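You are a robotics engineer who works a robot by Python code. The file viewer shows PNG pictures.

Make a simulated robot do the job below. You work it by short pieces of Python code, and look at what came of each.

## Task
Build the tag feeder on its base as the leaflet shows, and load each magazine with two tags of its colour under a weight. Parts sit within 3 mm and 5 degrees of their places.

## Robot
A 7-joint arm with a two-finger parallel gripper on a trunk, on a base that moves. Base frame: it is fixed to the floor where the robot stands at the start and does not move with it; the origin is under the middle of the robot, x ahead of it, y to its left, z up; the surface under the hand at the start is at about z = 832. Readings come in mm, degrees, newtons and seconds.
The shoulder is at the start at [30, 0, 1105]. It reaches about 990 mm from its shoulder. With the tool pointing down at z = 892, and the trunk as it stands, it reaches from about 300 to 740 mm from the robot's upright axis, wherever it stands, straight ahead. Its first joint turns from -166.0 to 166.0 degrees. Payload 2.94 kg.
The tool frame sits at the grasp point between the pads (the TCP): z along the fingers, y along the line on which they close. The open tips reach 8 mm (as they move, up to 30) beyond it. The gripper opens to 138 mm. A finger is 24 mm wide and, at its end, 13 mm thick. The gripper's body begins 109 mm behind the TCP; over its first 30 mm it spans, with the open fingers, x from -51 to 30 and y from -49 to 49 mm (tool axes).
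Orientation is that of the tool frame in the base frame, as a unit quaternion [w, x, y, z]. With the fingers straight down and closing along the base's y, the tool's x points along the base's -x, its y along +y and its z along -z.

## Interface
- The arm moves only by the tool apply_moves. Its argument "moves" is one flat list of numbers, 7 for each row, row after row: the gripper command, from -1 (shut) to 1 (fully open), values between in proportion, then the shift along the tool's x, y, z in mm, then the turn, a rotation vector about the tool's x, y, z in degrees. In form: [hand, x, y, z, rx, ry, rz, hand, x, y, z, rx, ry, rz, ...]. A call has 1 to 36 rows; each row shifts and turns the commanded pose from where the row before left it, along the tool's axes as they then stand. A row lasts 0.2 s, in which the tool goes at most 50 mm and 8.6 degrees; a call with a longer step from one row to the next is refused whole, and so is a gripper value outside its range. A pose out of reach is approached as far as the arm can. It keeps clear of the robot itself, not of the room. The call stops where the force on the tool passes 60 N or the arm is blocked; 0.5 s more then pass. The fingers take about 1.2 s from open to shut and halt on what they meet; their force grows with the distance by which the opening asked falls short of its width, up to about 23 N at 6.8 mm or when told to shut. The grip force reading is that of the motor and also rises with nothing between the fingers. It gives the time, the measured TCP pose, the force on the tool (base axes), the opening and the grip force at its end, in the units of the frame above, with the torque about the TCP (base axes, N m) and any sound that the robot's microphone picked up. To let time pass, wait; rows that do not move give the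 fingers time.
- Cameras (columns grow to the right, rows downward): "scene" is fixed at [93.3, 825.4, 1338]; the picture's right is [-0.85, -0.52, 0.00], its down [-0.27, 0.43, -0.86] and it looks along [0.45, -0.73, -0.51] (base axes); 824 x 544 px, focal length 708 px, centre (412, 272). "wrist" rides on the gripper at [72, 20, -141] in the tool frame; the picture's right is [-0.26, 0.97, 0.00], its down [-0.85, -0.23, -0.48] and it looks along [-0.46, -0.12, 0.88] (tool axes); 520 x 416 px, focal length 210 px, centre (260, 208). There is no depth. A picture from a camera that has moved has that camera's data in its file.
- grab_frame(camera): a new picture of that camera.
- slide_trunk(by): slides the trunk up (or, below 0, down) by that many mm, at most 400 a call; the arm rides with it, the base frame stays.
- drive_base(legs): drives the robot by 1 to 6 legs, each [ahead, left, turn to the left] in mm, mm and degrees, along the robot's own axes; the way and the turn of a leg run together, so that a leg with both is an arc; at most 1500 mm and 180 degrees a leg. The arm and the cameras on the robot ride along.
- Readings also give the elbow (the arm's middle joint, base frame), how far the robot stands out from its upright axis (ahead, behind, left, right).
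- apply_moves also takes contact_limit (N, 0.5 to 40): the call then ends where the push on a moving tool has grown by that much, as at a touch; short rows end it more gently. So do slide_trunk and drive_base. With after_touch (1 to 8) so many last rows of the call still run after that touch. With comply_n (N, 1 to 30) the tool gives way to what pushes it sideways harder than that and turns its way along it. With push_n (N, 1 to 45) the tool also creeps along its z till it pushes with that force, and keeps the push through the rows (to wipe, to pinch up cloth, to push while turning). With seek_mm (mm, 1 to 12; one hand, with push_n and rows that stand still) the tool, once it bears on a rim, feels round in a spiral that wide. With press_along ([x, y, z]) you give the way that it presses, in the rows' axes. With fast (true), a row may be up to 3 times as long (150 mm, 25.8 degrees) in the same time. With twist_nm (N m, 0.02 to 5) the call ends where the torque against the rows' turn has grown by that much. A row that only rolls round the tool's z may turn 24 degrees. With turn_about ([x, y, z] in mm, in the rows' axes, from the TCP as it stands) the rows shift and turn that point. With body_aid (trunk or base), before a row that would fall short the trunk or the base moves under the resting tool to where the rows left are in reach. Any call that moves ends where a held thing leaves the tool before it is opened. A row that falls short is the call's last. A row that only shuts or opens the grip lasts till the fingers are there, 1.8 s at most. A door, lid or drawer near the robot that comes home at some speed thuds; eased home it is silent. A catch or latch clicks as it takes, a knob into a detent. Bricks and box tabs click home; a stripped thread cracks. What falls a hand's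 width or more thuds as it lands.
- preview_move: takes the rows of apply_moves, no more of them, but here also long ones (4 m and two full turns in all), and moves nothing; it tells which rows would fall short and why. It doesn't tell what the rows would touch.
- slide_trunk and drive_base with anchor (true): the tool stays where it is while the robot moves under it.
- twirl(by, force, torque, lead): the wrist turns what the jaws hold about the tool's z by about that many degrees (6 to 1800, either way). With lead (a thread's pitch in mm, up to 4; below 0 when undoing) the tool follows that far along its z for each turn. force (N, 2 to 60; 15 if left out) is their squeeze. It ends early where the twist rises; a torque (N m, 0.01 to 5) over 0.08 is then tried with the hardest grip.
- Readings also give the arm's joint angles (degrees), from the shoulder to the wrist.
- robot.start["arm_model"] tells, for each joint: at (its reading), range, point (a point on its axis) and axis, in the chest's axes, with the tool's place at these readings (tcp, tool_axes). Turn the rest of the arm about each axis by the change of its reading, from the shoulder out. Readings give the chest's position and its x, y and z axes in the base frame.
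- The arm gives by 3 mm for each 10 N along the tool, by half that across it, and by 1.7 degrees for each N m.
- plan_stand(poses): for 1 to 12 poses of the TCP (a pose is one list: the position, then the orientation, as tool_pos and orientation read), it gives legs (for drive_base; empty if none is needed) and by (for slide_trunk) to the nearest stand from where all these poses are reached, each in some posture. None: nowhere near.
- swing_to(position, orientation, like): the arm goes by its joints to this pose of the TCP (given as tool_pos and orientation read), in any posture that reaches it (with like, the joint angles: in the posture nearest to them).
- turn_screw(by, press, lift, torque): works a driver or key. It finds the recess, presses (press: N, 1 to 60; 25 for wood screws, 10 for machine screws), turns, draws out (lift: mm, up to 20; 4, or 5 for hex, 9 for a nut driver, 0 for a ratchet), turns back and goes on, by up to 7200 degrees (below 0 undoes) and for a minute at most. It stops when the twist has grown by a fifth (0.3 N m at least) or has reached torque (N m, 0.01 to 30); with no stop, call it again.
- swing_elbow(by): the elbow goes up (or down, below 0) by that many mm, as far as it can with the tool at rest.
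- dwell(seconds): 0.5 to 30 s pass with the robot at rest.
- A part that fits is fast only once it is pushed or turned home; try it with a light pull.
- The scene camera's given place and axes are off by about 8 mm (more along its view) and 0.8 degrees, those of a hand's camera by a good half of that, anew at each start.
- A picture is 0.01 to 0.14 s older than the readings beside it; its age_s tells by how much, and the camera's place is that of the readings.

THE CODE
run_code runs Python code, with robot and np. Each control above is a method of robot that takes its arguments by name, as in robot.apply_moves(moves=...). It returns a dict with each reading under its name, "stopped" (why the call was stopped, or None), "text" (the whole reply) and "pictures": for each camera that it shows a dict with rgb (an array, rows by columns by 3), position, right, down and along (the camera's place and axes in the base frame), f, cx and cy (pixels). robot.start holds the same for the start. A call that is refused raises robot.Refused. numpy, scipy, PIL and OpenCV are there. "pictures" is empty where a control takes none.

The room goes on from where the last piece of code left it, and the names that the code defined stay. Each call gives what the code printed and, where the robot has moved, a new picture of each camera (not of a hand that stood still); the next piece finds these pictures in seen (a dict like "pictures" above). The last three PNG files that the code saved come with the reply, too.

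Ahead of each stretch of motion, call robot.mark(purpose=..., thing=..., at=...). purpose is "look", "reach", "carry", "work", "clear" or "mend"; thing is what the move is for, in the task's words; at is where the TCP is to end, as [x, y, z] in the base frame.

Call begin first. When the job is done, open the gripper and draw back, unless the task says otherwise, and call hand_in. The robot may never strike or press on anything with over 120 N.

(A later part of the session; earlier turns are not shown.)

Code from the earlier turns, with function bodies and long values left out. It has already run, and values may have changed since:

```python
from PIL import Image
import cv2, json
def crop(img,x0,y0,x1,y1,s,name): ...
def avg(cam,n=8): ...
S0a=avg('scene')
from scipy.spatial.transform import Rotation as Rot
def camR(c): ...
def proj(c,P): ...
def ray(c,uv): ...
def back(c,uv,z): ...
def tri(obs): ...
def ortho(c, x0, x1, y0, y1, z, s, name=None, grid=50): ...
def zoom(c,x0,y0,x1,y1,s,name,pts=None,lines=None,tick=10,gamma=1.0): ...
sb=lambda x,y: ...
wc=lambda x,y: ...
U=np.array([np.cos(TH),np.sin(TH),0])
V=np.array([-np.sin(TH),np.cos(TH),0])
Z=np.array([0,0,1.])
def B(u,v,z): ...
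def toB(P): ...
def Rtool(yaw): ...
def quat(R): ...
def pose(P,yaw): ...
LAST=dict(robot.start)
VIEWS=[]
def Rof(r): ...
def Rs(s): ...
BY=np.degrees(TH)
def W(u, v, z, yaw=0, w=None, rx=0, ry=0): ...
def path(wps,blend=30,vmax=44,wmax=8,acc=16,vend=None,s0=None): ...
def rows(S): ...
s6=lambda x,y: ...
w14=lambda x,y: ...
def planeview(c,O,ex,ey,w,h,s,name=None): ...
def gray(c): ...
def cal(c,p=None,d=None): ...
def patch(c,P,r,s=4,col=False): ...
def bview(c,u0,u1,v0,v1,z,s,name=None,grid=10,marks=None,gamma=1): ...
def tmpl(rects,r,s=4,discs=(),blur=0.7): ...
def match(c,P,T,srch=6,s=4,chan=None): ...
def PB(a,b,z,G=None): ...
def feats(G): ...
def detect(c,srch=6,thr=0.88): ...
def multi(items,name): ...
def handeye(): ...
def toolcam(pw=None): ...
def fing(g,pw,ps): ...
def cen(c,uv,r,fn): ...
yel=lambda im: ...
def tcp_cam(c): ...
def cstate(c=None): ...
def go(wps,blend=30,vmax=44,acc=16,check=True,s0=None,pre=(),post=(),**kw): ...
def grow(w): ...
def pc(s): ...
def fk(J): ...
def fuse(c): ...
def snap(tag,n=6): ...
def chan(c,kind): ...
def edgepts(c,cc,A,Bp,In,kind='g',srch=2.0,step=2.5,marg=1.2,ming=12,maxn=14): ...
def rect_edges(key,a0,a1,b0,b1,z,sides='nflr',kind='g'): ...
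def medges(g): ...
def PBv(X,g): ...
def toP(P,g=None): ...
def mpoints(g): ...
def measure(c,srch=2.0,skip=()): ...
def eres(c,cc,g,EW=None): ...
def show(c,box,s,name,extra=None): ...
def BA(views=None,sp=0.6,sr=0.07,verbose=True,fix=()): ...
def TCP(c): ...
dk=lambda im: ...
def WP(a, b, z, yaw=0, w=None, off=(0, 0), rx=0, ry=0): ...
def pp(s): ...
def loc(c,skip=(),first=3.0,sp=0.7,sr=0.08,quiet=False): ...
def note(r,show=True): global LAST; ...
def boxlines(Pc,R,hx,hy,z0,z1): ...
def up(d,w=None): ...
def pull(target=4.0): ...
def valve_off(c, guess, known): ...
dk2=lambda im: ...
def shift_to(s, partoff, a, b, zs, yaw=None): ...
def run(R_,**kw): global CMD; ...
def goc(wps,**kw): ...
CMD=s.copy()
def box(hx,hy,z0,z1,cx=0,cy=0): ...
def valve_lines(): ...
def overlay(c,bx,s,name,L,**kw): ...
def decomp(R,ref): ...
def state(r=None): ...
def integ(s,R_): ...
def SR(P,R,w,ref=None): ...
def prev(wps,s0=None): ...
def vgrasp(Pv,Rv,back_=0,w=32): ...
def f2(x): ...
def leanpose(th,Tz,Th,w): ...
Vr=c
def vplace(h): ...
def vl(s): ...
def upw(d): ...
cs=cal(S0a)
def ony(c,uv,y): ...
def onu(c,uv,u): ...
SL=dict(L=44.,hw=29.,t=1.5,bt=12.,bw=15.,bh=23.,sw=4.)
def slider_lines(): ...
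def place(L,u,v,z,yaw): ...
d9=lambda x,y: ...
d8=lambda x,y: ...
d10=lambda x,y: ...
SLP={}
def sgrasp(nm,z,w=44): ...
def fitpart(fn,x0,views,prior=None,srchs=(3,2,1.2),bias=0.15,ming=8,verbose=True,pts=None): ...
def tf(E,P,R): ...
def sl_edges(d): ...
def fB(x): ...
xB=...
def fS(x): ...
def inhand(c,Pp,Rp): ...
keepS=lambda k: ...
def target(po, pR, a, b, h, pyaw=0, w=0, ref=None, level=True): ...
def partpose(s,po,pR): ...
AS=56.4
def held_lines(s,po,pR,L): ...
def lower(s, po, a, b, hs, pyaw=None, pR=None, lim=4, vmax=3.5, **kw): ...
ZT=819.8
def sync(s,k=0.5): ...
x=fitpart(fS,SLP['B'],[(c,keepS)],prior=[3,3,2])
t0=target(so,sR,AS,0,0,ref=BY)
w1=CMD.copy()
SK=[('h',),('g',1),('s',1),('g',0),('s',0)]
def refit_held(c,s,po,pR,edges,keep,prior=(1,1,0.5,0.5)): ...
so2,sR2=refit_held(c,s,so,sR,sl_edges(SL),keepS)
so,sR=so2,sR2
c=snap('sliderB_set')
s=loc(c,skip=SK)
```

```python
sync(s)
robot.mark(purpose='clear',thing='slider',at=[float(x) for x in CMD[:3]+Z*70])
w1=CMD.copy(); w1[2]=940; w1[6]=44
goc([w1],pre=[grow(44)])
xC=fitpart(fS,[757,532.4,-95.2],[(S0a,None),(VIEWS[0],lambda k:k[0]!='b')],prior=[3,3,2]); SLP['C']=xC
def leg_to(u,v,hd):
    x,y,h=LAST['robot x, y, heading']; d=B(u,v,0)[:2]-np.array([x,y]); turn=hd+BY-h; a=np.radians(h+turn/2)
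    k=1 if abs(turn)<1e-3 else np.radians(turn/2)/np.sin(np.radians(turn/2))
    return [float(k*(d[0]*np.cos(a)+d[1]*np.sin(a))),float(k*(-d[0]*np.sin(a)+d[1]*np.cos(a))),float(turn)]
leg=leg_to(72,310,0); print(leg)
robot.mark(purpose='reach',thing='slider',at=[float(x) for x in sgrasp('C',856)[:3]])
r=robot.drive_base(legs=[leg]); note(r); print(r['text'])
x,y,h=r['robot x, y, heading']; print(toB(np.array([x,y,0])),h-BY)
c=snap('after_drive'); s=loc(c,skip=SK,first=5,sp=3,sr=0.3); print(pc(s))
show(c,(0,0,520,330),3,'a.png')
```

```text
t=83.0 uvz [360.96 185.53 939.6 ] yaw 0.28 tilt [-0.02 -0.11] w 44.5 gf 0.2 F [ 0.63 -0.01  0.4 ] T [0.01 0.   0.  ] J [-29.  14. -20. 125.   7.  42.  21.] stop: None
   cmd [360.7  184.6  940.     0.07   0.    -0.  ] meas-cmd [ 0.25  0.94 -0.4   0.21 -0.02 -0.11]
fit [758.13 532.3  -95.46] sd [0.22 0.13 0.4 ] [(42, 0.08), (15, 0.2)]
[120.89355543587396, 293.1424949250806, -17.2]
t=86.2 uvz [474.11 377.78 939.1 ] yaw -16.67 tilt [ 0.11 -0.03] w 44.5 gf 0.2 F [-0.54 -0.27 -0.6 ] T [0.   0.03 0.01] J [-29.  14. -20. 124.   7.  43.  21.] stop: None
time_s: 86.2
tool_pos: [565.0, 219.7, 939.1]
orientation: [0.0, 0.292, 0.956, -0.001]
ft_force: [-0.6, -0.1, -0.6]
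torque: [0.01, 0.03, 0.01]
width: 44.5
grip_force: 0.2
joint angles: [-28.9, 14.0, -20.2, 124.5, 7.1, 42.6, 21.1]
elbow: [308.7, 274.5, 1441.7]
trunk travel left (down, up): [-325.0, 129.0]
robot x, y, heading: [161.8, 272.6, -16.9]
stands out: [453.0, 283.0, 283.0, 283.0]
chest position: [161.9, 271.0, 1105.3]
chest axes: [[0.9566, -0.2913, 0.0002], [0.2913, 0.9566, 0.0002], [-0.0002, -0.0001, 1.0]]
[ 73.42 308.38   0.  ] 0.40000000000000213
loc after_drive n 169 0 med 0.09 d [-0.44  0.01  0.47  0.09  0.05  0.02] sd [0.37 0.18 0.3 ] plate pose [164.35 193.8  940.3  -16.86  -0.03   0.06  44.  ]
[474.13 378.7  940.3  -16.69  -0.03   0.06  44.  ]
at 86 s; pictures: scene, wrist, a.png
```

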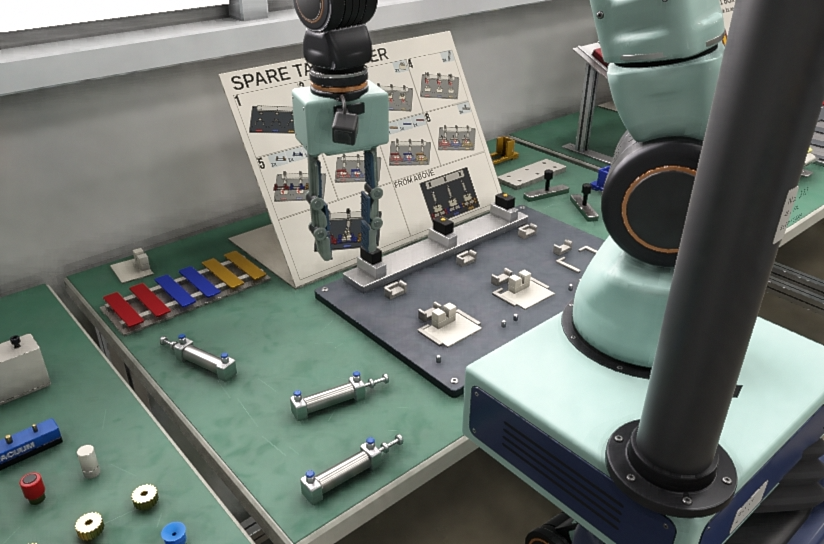

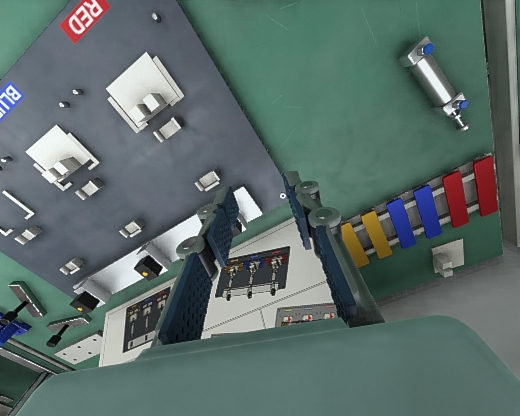

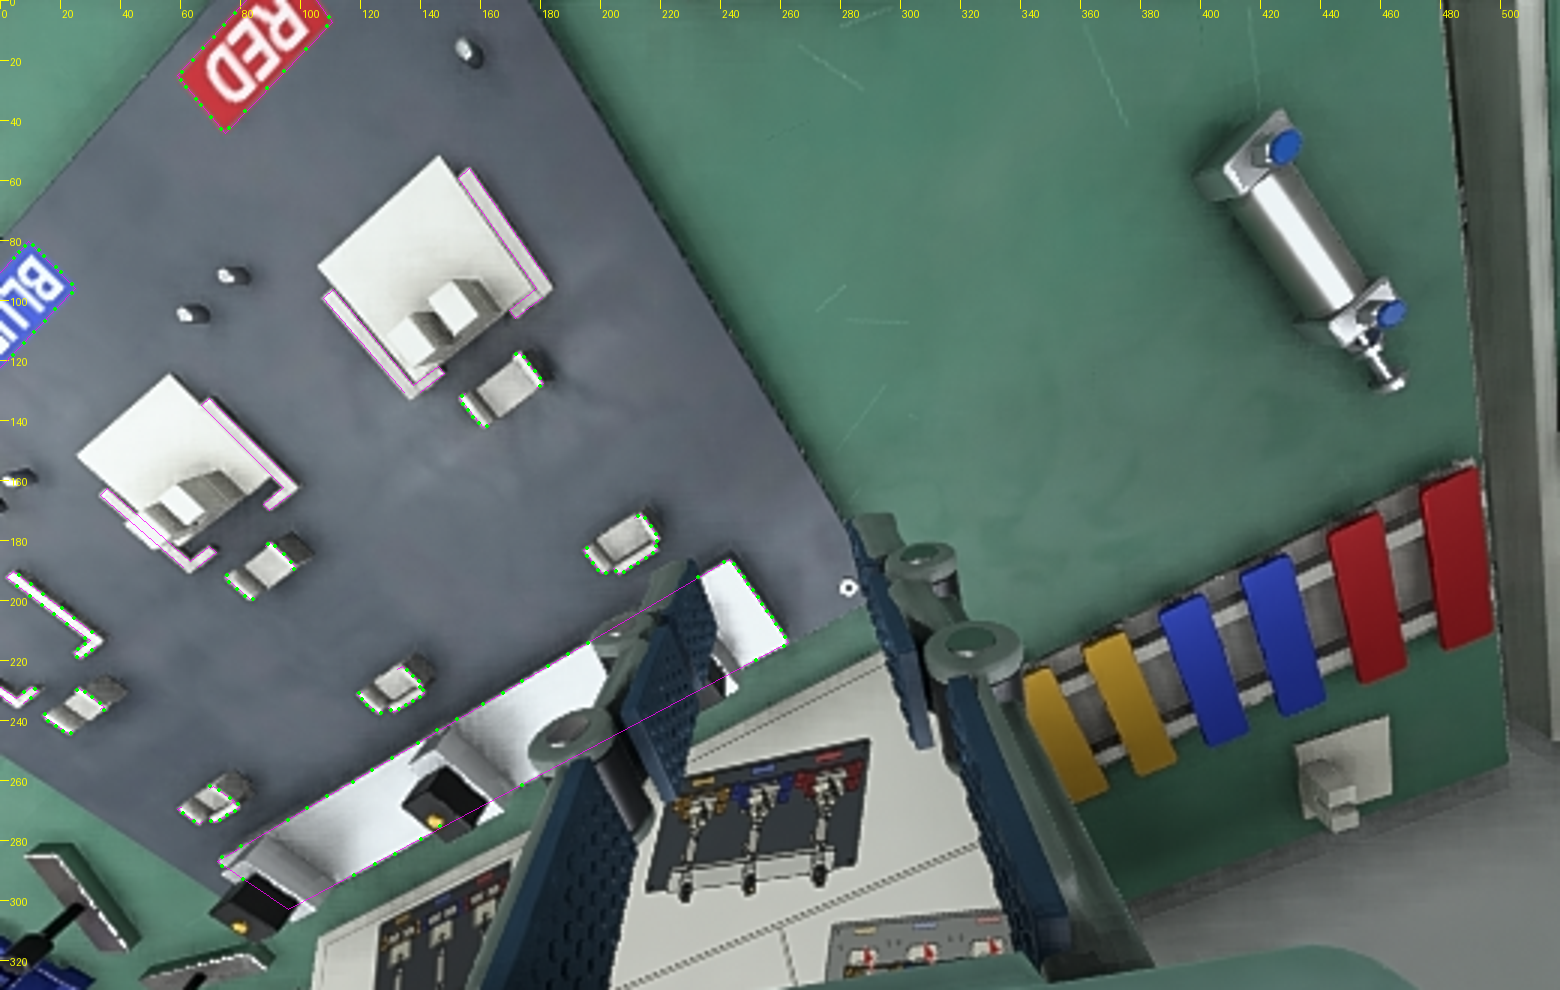

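```python
VD1=c; CMD=s.copy(); CMD[4:6]=0; CMD[6]=44
zoom(S0a,0,0,330,300,4,'a.png',tick=20); zoom(Vr,0,0,260,200,5,'b.png',tick=20)
zoom([v for v in VIEWS if v['tag']=='valve3_hover2'][0],150,180,520,400,4,'c.png',tick=20)
print('far edge',toB(back(cs,np.array([(66,278.),(215,230)]),ZT)))
for u in(780,810,840,870): print(u,[onu(cs,uv,u) for uv in[(20,128),(20,100),(20,68),(20,45),(20,30)]])
```

```text
far edge [[799.93 632.41 819.8 ]
 [800.59 403.33 819.8 ]]
780 [array([ 780.  ,  640.24, 1045.44]), array([ 780.  ,  631.76, 1078.47]), array([ 780.  ,  622.35, 1115.11]), array([ 780.  ,  615.76, 1140.74]), array([ 780.  ,  611.55, 1157.15])]
810 [array([ 810.  ,  634.48, 1036.18]), array([ 810.  ,  625.72, 1070.26]), array([ 810.  ,  616.01, 1108.06]), array([ 810.  ,  609.22, 1134.51]), array([ 810.  ,  604.87, 1151.44])]
840 [array([ 840.  ,  628.72, 1026.91]), array([ 840.  ,  619.69, 1062.05]), array([ 840.  ,  609.68, 1101.02]), array([ 840.  ,  602.67, 1128.28]), array([ 840.  ,  598.19, 1145.74])]
870 [array([ 870.  ,  622.95, 1017.65]), array([ 870.  ,  613.66, 1053.83]), array([ 870.  ,  603.34, 1093.97]), array([ 870.  ,  596.13, 1122.06]), array([ 870.  ,  591.51, 1140.04])]
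at 86 s; pictures: a.png, b.png, c.png
```

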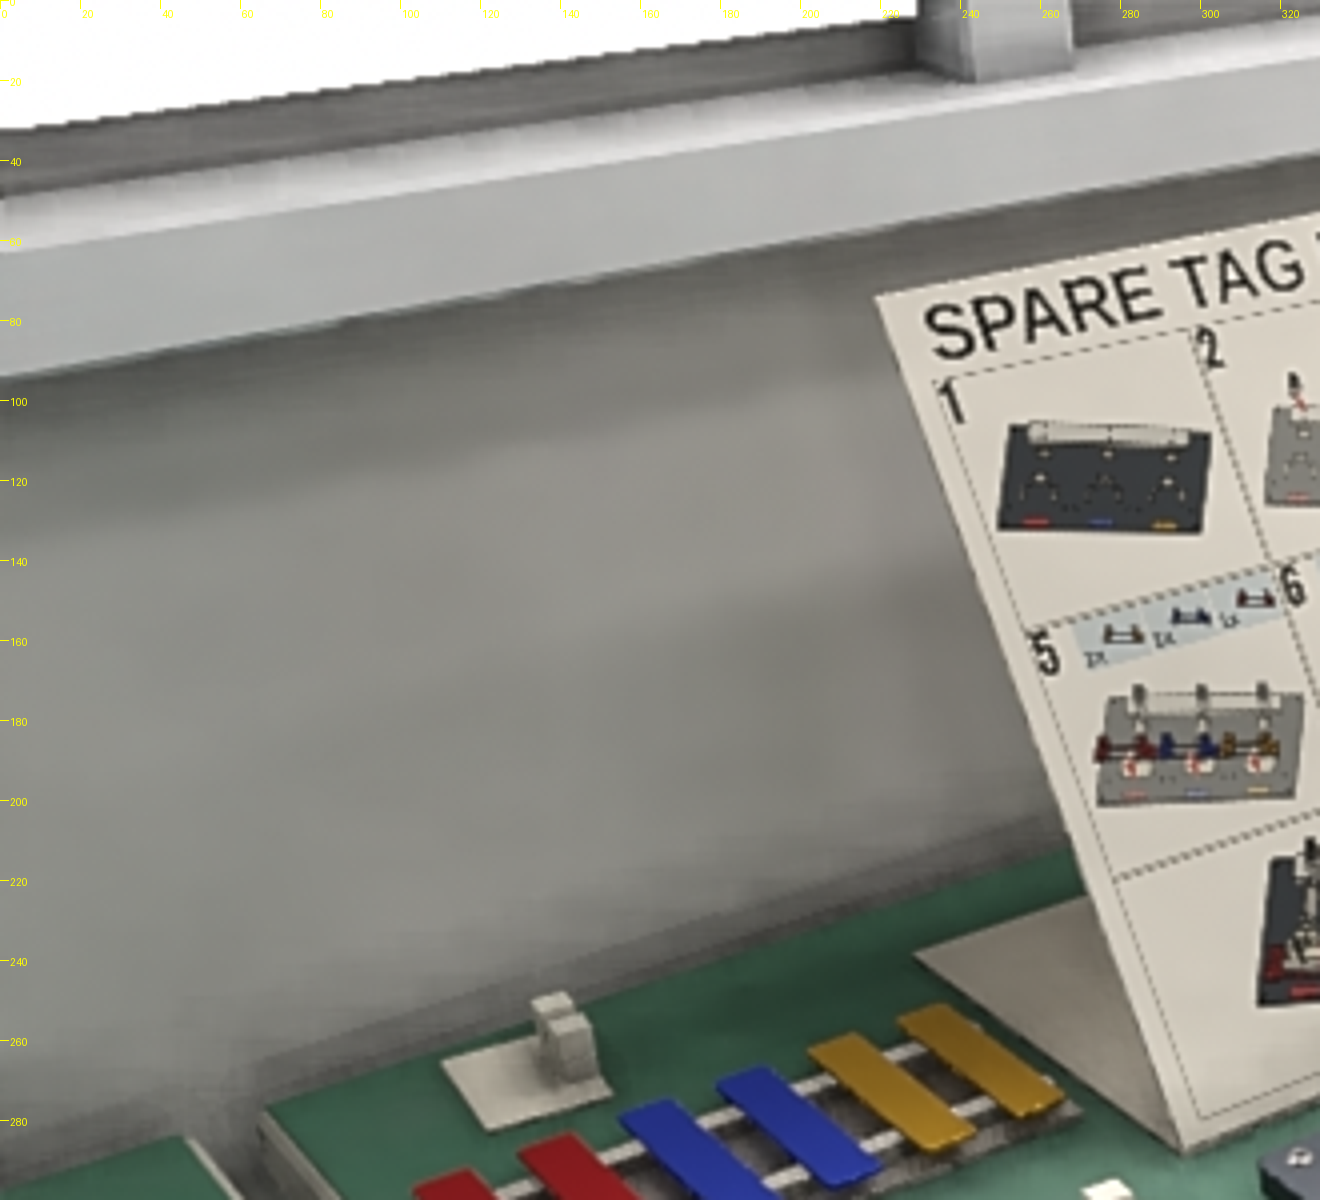

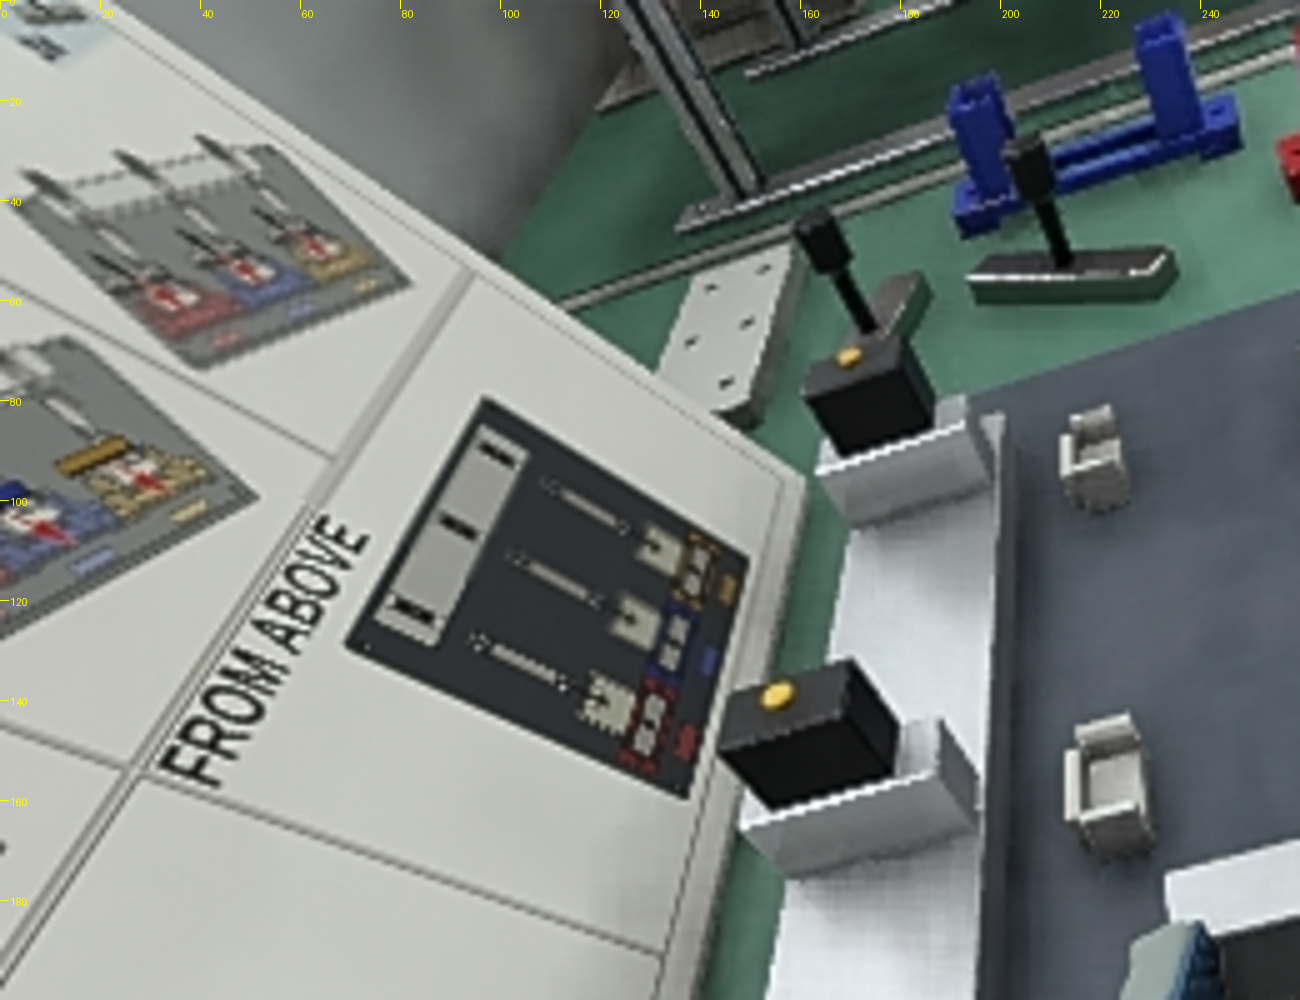

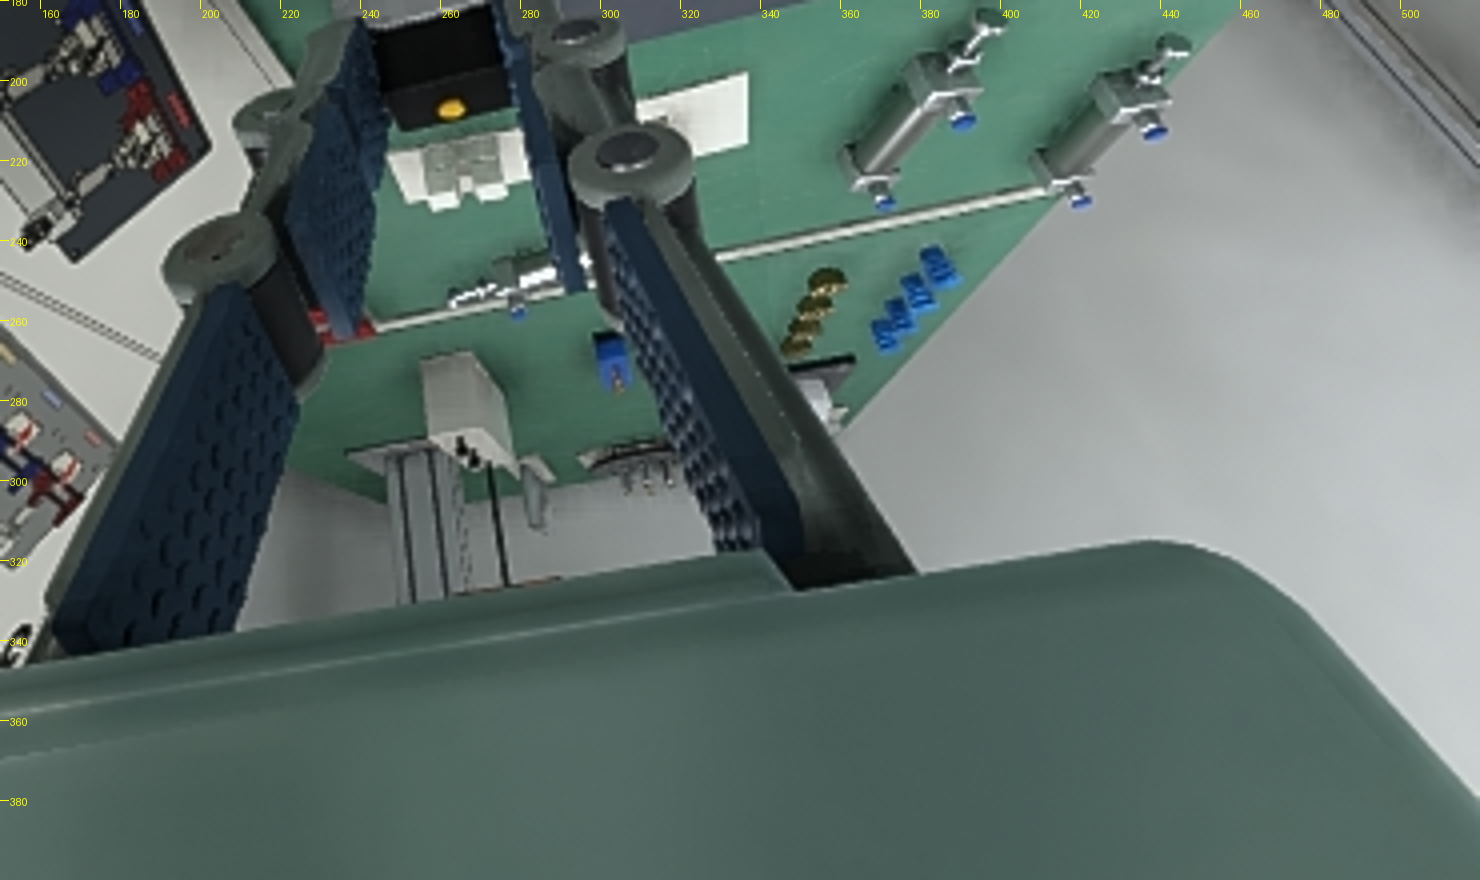

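```python
def enh(c,lo,hi): 
    q=dict(c); q['rgb']=np.clip((c['rgb'].astype(float)-lo)*255/(hi-lo),0,255).astype(np.uint8); return q
zoom(enh(S0a,60,160),0,200,160,310,9,'a.png',tick=10)
zoom(enh(VD1,50,150),380,225,520,345,9,'b.png',tick=10)
zoom(enh(VIEWS[0],50,150),290,280,520,380,6,'c.png',tick=10)
```

```text
at 86 s; pictures: a.png, b.png, c.png
```

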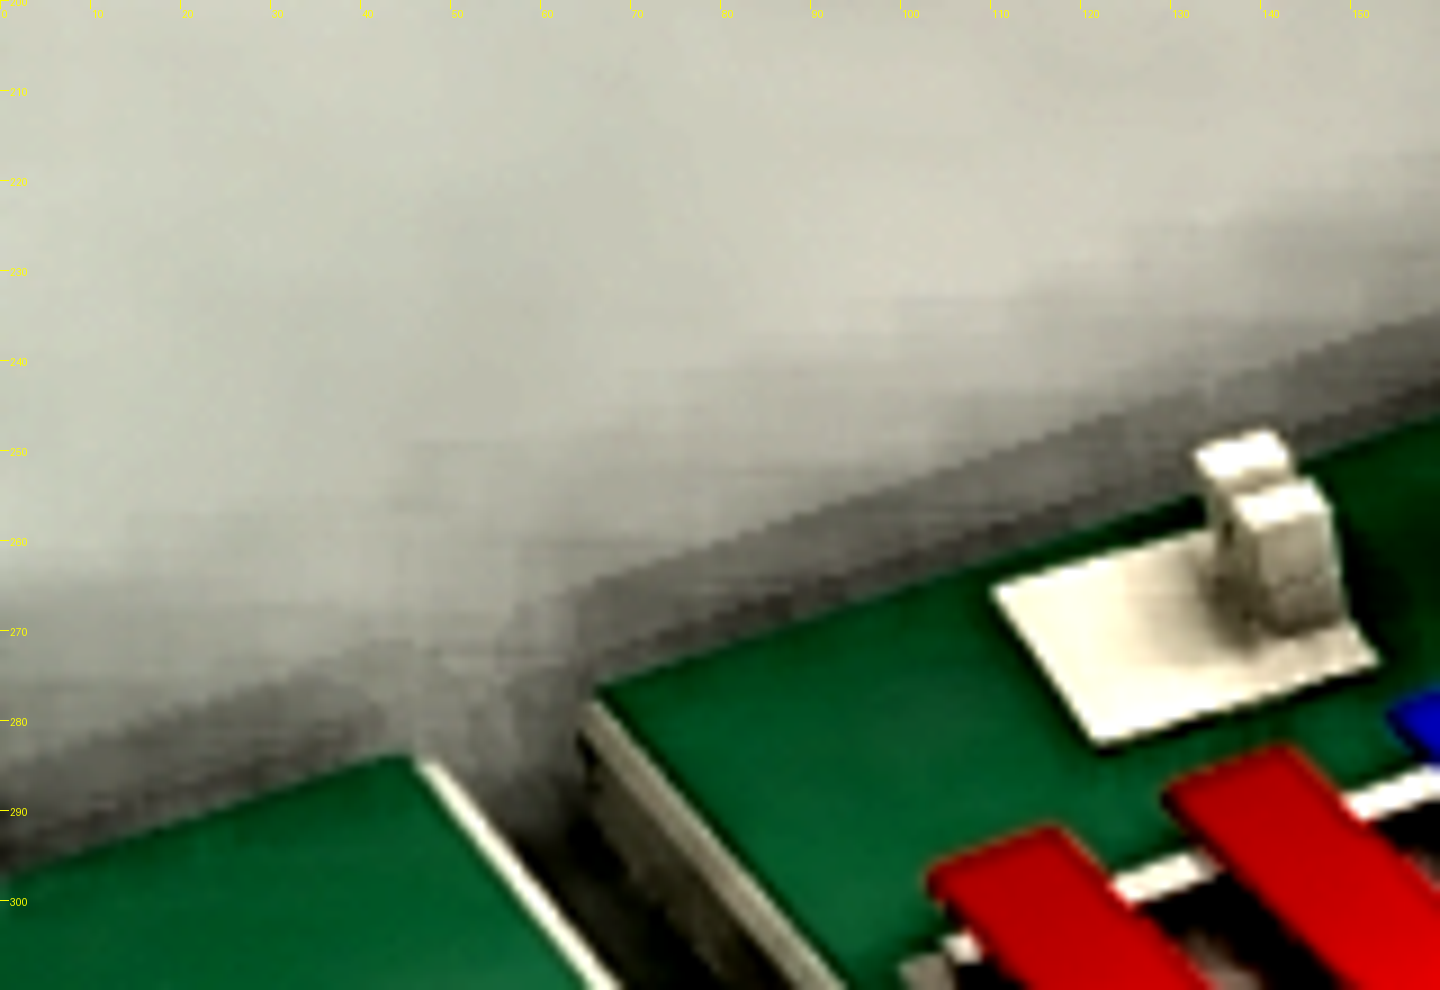

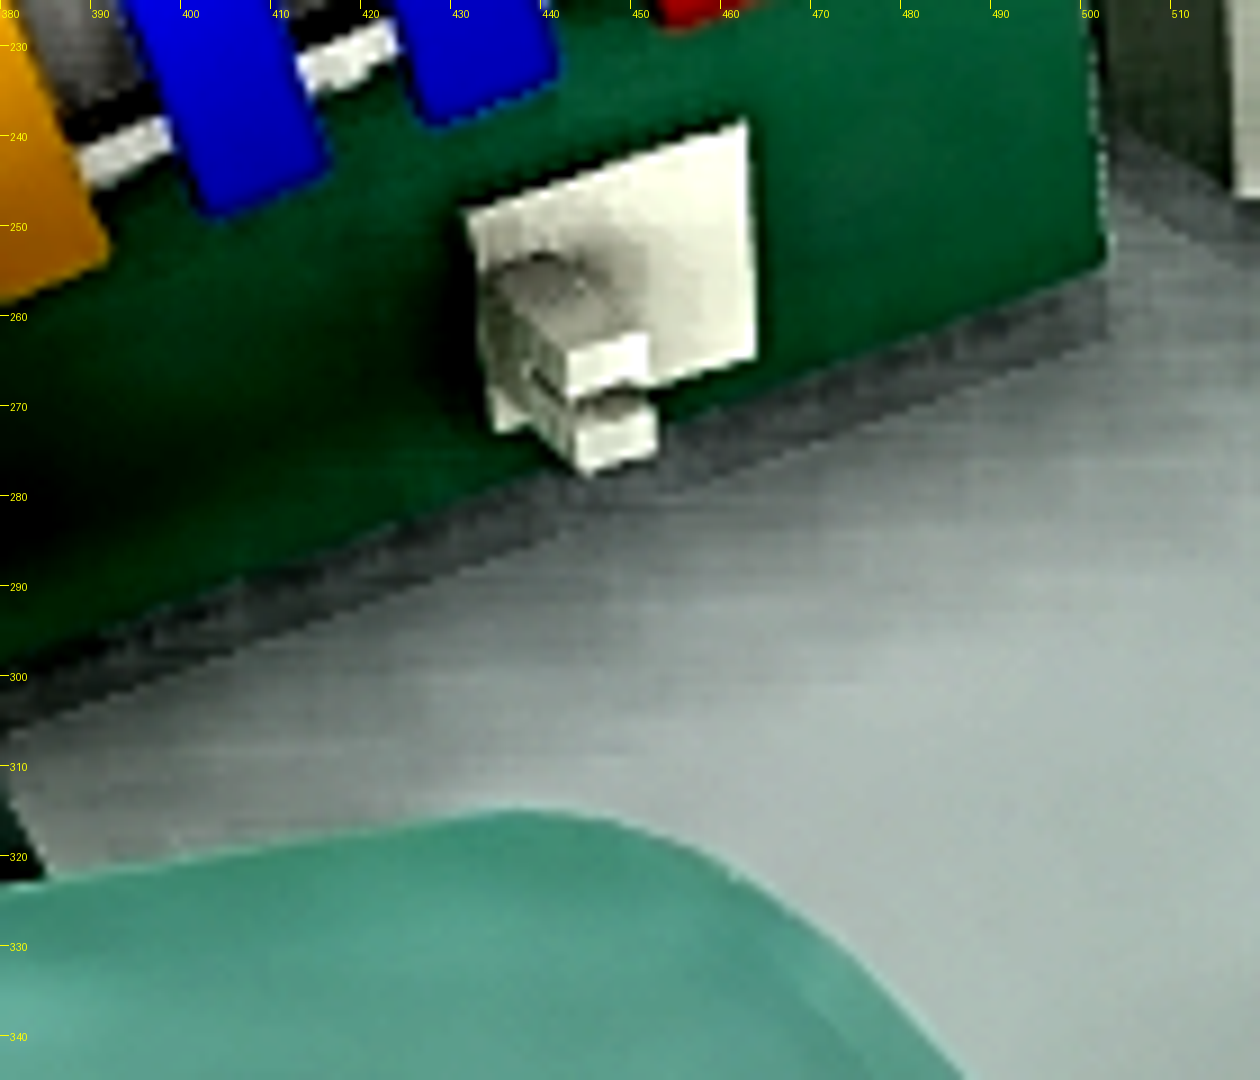

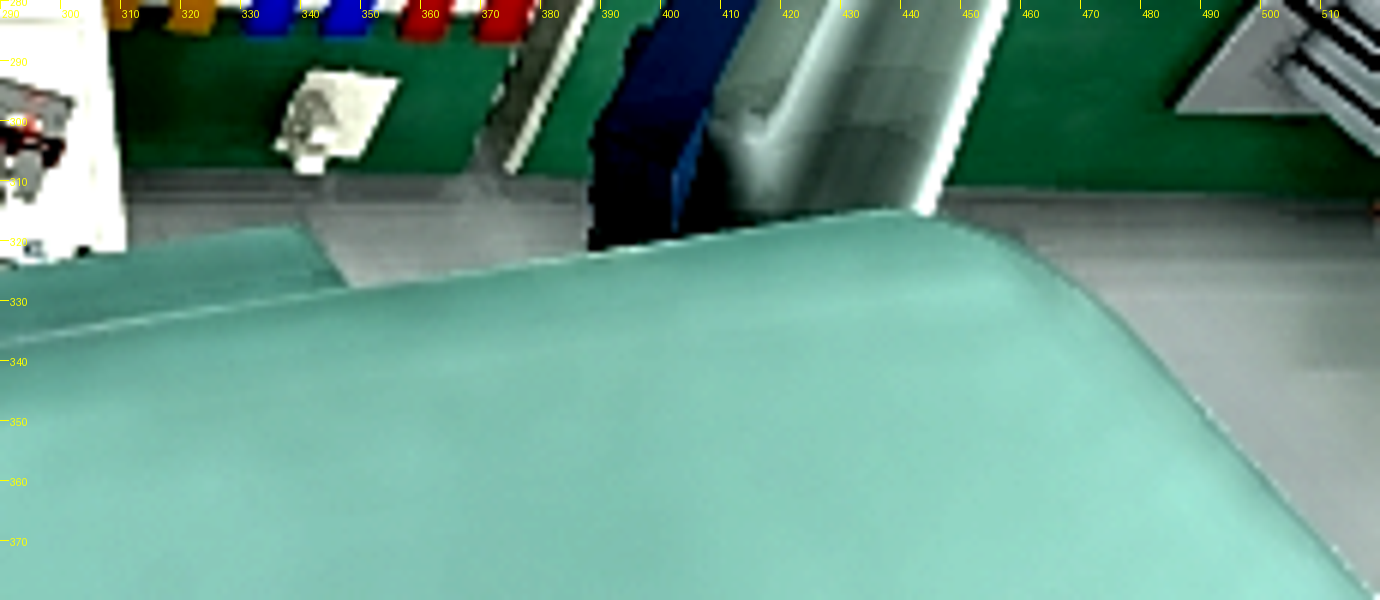

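```python
from scipy.ndimage import gaussian_filter
def polymask(shape,polys):
    m=np.zeros(shape,np.uint8)
    for p in polys: cv2.fillPoly(m,[np.array(p,np.int32)],1)
    return m.astype(np.float32)
def wallimg(c,mask,u,v0,v1,z0,z1,s=0.5):
    cc=cal(c); vs=v1-(np.arange(int((v1-v0)*s))+.5)/s; zs=z1-(np.arange(int((z1-z0)*s))+.5)/s
    VV,ZZ=np.meshgrid(vs,zs); P=u*U+VV[...,None]*V+ZZ[...,None]*Z; uv=proj(cc,P).astype(np.float32)-.5
    im=cv2.remap(cv2.GaussianBlur(chan(c,'g'),(0,0),1),uv[...,0],uv[...,1],cv2.INTER_LINEAR); m=cv2.remap(mask,uv[...,0],uv[...,1],cv2.INTER_NEAREST,borderValue=0)
    return np.log(im+1),m
def hp(im,m,s1=3,s2=16):
    f=lambda s:gaussian_filter(im*m,s)/(gaussian_filter(m,s)+1e-6); return (f(s1)-f(s2))*m
mS=polymask((544,824),[[(2,135),(205,95),(250,195),(60,245),(2,255)]])
mW=polymask((416,520),[[(415,308),(515,275),(518,385),(490,340),(460,312)]])
for u in range(800,1101,20):
    a,ma=wallimg(S0a,mS,u,350,1000,600,1100); b,mb=wallimg(VD1,mW,u,350,1000,600,1100); m=ma*mb
    if m.sum()<200: print(u,m.sum()); continue
    A_,B_=hp(a,m),hp(b,m); print(u,int(m.sum()),round(float((A_*B_).sum()/np.sqrt((A_**2).sum()*(B_**2).sum())),2))
def vis(a,m): return np.clip(128+hp(a,m,2,25)*2500,0,255).astype(np.uint8)
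a,ma=wallimg(S0a,mS,880,350,1000,600,1100); b,mb=wallimg(VD1,mW,880,350,1000,600,1100)
Image.fromarray(np.hstack([vis(a,ma),vis(b,mb)])).resize((1300,500)).save('a.png')
```

```text
800 1082 0.73
820 1138 0.66
840 1219 0.5
860 1273 0.31
880 1339 0.09
900 1407 -0.1
920 1476 -0.28
940 1535 -0.44
960 1599 -0.5
980 1665 -0.45
1000 1718 -0.45
1020 1739 -0.35
1040 1722 -0.32
1060 1665 -0.32
1080 1563 -0.32
1100 1408 -0.27
at 86 s; pictures: a.png
```

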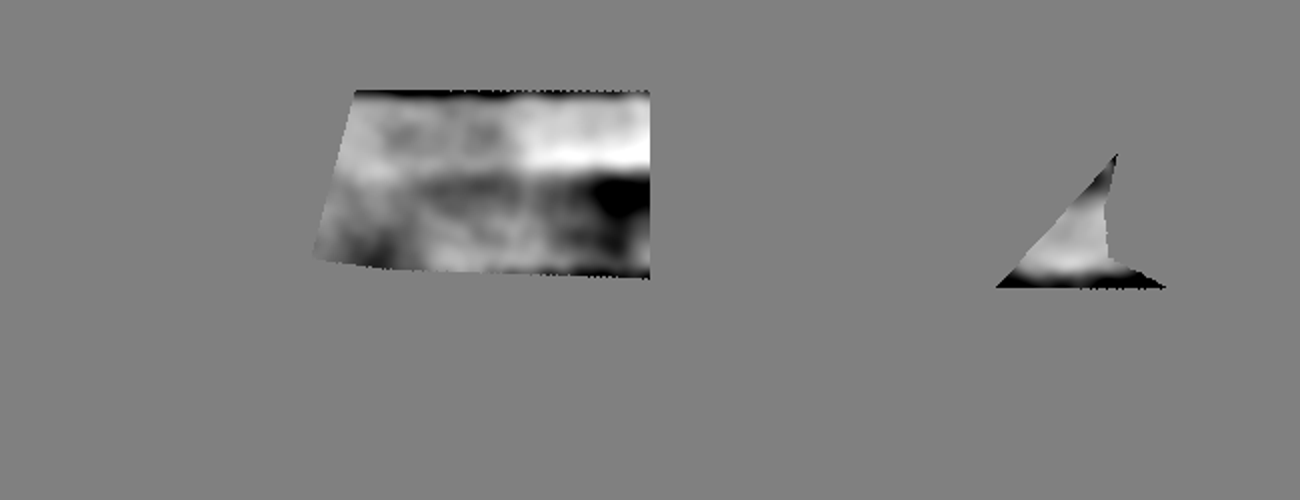

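```python
def simcam(s):
    R=Rs(s); tc=toolcam(); M=camR(tc)@R.as_matrix().T
    return dict(position=s[:3]+R.apply(tc['position']),right=M[0],down=M[1],along=M[2],f=tc['f'],cx=260.,cy=208.)
for cand in [W(560,500,1000,-40,44,ry=-15),W(560,500,1000,-60,44,rx=-12,ry=-8),W(560,500,1000,-60,44,rx=12,ry=-8),W(600,510,1010,-50,44,ry=-12,rx=8),W(590,510,990,-45,44,ry=-14,rx=10)]:
    cc=simcam(cand); print(pc(cand),toB(Rs(cand).apply([0,0,1])),toB(cc['position']))
    print([tuple(proj(cc,B(850,v,1062)).round()) for v in(350,450,550,650,750,850)])
```

```text
[ 560.  500. 1000.  -40.    0.  -15.   44.] [ 0.2  -0.17 -0.97] [ 491.12  582.86 1116.45]
[(np.float64(361.0), np.float64(372.0)), (np.float64(426.0), np.float64(355.0)), (np.float64(525.0), np.float64(330.0)), (np.float64(686.0), np.float64(288.0)), (np.float64(1004.0), np.float64(206.0)), (np.float64(1912.0), np.float64(-28.0))]
[ 560.  500. 1000.  -60.  -12.   -8.   44.] [ 0.25 -0.02 -0.97] [ 506.47  574.38 1129.51]
[(np.float64(447.0), np.float64(351.0)), (np.float64(510.0), np.float64(304.0)), (np.float64(604.0), np.float64(231.0)), (np.float64(764.0), np.float64(109.0)), (np.float64(1094.0), np.float64(-144.0)), (np.float64(2169.0), np.float64(-967.0))]
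[ 560.  500. 1000.  -60.   12.   -8.   44.] [-0.11 -0.22 -0.97] [ 555.15  601.85 1121.55]
[(np.float64(484.0), np.float64(433.0)), (np.float64(612.0), np.float64(427.0)), (np.float64(926.0), np.float64(414.0)), (np.float64(2932.0), np.float64(329.0)), (np.float64(-1443.0), np.float64(514.0)), (np.float64(-446.0), np.float64(472.0))]
[ 600.  510. 1010.  -50.    8.  -12.   44.] [ 0.03 -0.25 -0.97] [ 564.66  610.13 1127.89]
[(np.float64(378.0), np.float64(381.0)), (np.float64(454.0), np.float64(368.0)), (np.float64(593.0), np.float64(344.0)), (np.float64(934.0), np.float64(285.0)), (np.float64(3043.0), np.float64(-80.0)), (np.float64(-1704.0), np.float64(742.0))]
[590. 510. 990. -45.  10. -14.  44.] [ 0.05 -0.29 -0.96] [ 546.18  612.41 1102.97]
[(np.float64(364.0), np.float64(395.0)), (np.float64(442.0), np.float64(393.0)), (np.float64(585.0), np.float64(391.0)), (np.float64(935.0), np.float64(385.0)), (np.float64(3141.0), np.float64(346.0)), (np.float64(-1745.0), np.float64(432.0))]
at 86 s; pictures: none, as the robot has not moved
```

```python
def leanW(u,v,z,yaw,w,lean,az):
    # tool z tipped by `lean` degrees toward bench azimuth az
    ax=B(np.sin(np.radians(az)),-np.cos(np.radians(az)),0)
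    R=Rot.from_rotvec(ax*lean,degrees=True)*Rtool(yaw+BY); return SR(B(u,v,z),R,w,yaw+BY)
cand=leanW(590,505,975,-50,44,27,0); cc=simcam(cand); print(pc(cand),toB(Rs(cand).apply([0,0,1])),toB(cc['position']))
print([proj(cc,B(850,v,z)).round().tolist() for z in(1062,1110) for v in(400,500,600,700)])
print(prev([cand,sgrasp('C',905),sgrasp('C',856)]))
robot.mark(purpose='look',thing='window frame beside the far slider',at=[float(x) for x in cand[:3]])
goc([cand])
c=snap('sill'); VS=c; s=loc(c,skip=SK); zoom(c,260,150,520,416,5,'a.png',tick=10)
```

```text
[590.   505.   975.   -50.   -20.68 -17.36  44.  ] [ 0.45  0.   -0.89] [ 498.18  572.7  1085.26]
[[404.0, 327.0], [464.0, 280.0], [548.0, 214.0], [677.0, 114.0], [438.0, 365.0], [514.0, 318.0], [627.0, 249.0], [813.0, 136.0]]
every row is in reach
t=88.3 uvz [590.91 505.49 974.6 ] yaw -49.88 tilt [-20.69 -17.36] w 44.5 gf 0.0 F [ 1.77  0.03 -0.3 ] T [-0.03  0.01  0.02] J [-57.  20. -34. 117.  -3.  22.  81.] stop: None
   cmd [590.   505.   975.   -50.   -20.68 -17.36] meas-cmd [ 0.91  0.49 -0.4   0.12 -0.01 -0.  ]
loc sill n 107 0 med 0.13 d [-0.33  0.33  0.32 -0.05  0.05 -0.05] sd [0.4  0.31 0.55] plate pose [281.26 320.3  975.28 -50.1  -20.71 -17.42  44.  ]
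at 88 s; pictures: scene, wrist, a.png
```

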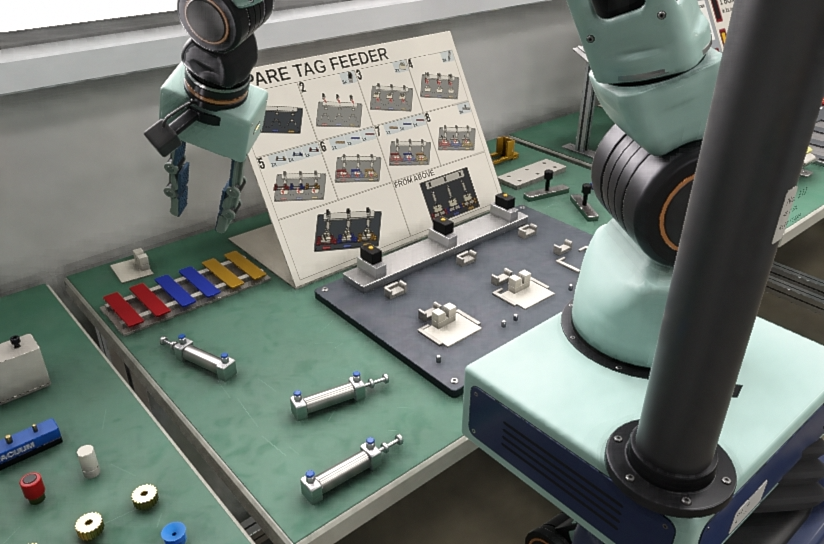

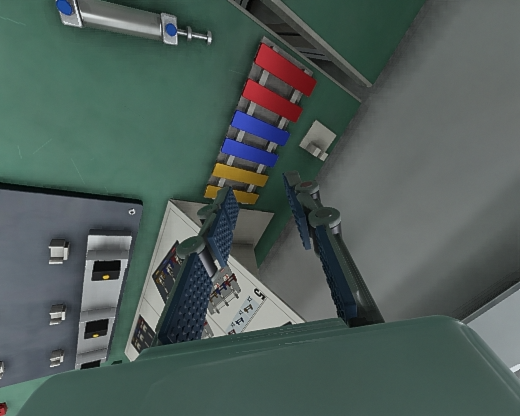

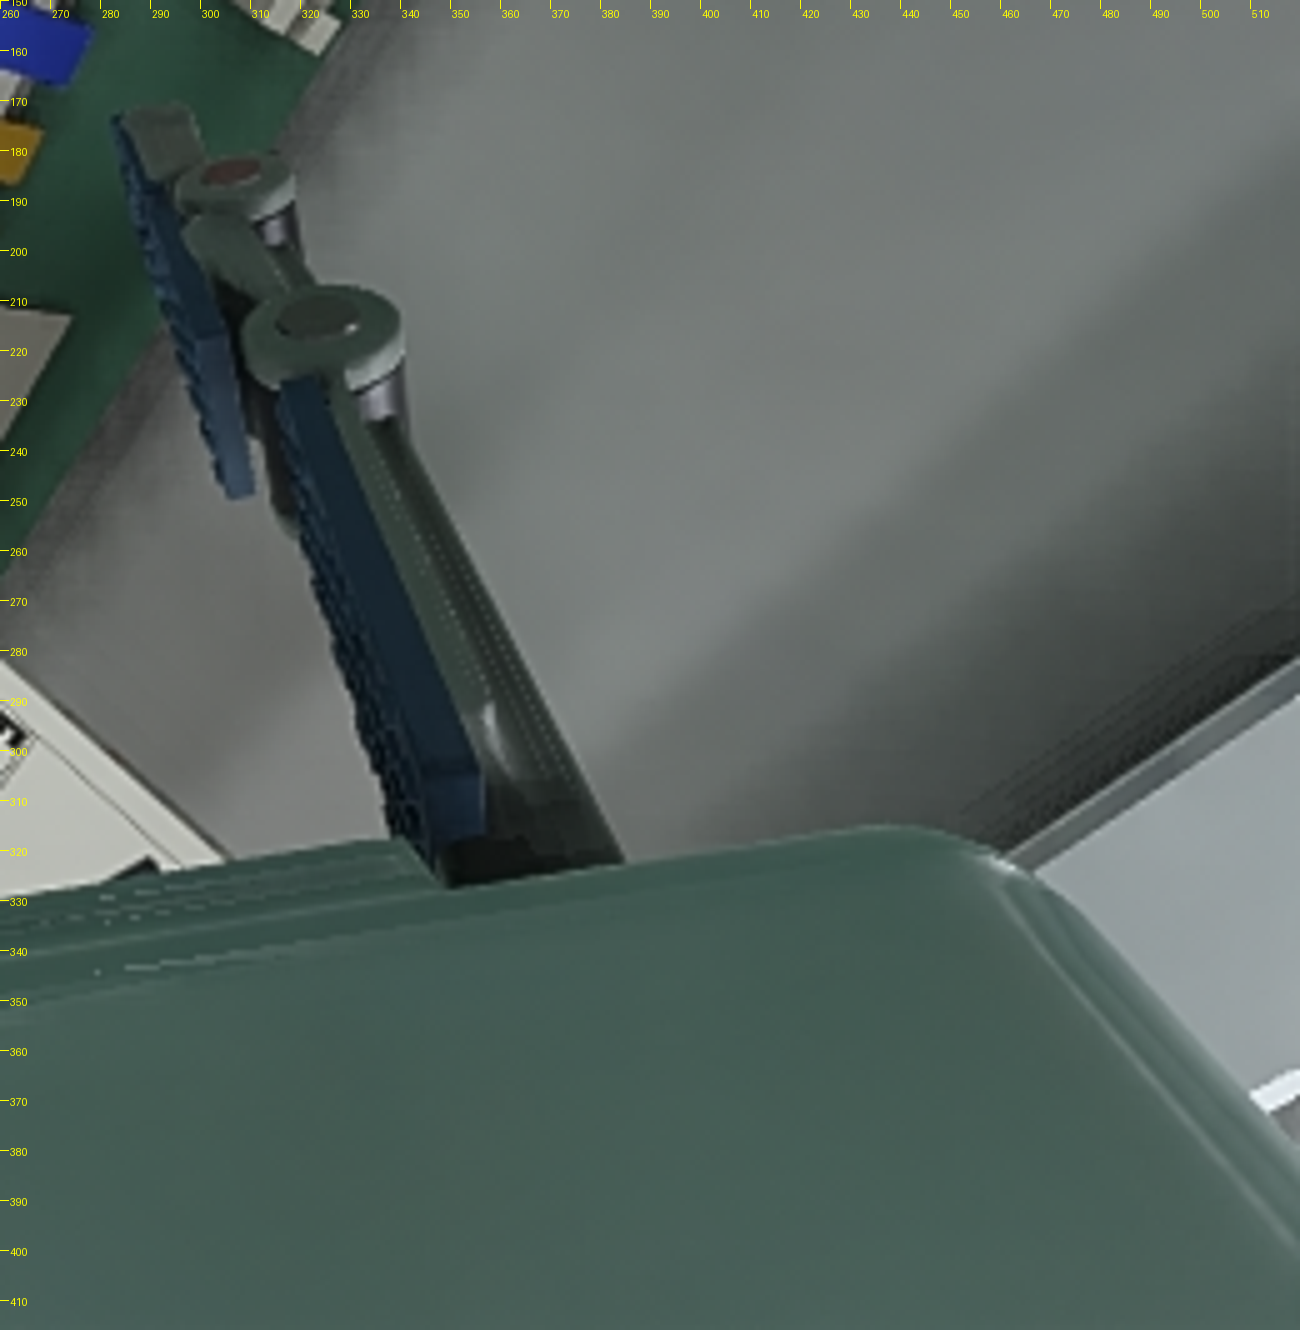

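```python
def line_uz(obs):
    A=[];b=[]
    for c,uv in obs:
        cc=cal(c); d=toB(ray(cc,uv)); p=toB(cc['position']); A.append([d[2],-d[0]]); b.append(d[2]*p[0]-d[0]*p[2])
    return np.linalg.lstsq(np.array(A),np.array(b),rcond=None)[0]
for nm,a_,b_ in[('low',[(0,94),(200,60.5)],[(467,324.5),(520,288.5)]),('low2',[(0,94),(200,60.5)],[(461,320.5),(520,281)]),('top',[(0,63),(200,31.5)],[(510,368),(520,363.5)])]:
    print(nm,line_uz([(S0a,p) for p in a_]+[(VS,p) for p in b_]))
```

```text
low [ 765.83 1092.71]
low2 [ 779.71 1089.07]
top [ 771.91 1127.01]
at 88 s; pictures: none, as the robot has not moved
```

```python
xC=fitpart(fS,SLP['C'],[(S0a,None),(VD1,None),(VS,None)],prior=[3,3,2]); SLP['C']=xC
u,v,y=xC; tipC=B(u-6*np.cos(np.radians(y)),v-6*np.sin(np.radians(y)),ZT+14.5)
Rg=Rtool(y+90+BY)*Rot.from_rotvec([0,-15,0],degrees=True)
def along(tip,R,back_,w,ref): return SR(tip-R.apply([0,0,30+back_]),R,w,ref)
g1=along(tipC,Rg,0,27,BY); g0=along(tipC,Rg,55,28,BY); print(pc(g0),pc(g1))
sync(s)
robot.mark(purpose='reach',thing='slider',at=[float(x) for x in g1[:3]])
goc([g0,g1],blend=25,acc=12,post=[grow(0)])
c=snap('sliderC_grip'); VC=c; print(pc(cstate(c)))
overlay(c,(190,110,380,250),8,'a.png',place(slider_lines(),xC[0],xC[1],ZT,xC[2]),tick=5)
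```

```text
fit [758.58 533.02 -95.44] sd [0.14 0.11 0.29] [(42, 0.16), (43, 0.12), (42, 0.25)]
[737.25 541.08 916.4   -5.44  -0.   -15.    28.  ] [751.42 539.73 863.28  -5.44  -0.   -15.    27.  ]
t=91.5 uvz [751.79 539.47 861.6 ] yaw -5.73 tilt [  0.06 -14.67] w 12.0 gf 23.7 F [ 0.21 -0.67  0.1 ] T [-0.06 -0.01 -0.01] J [-27.  55.  -8.  68.  -0.  44.  29.] stop: None
   cmd [751.42 539.73 863.28  -5.44   0.   -15.  ] meas-cmd [ 0.36 -0.26 -1.68 -0.28  0.06  0.33]
[751.61 539.18 862.13  -5.71   0.05 -14.71   0.  ]
at 92 s; pictures: scene, wrist, a.png
```

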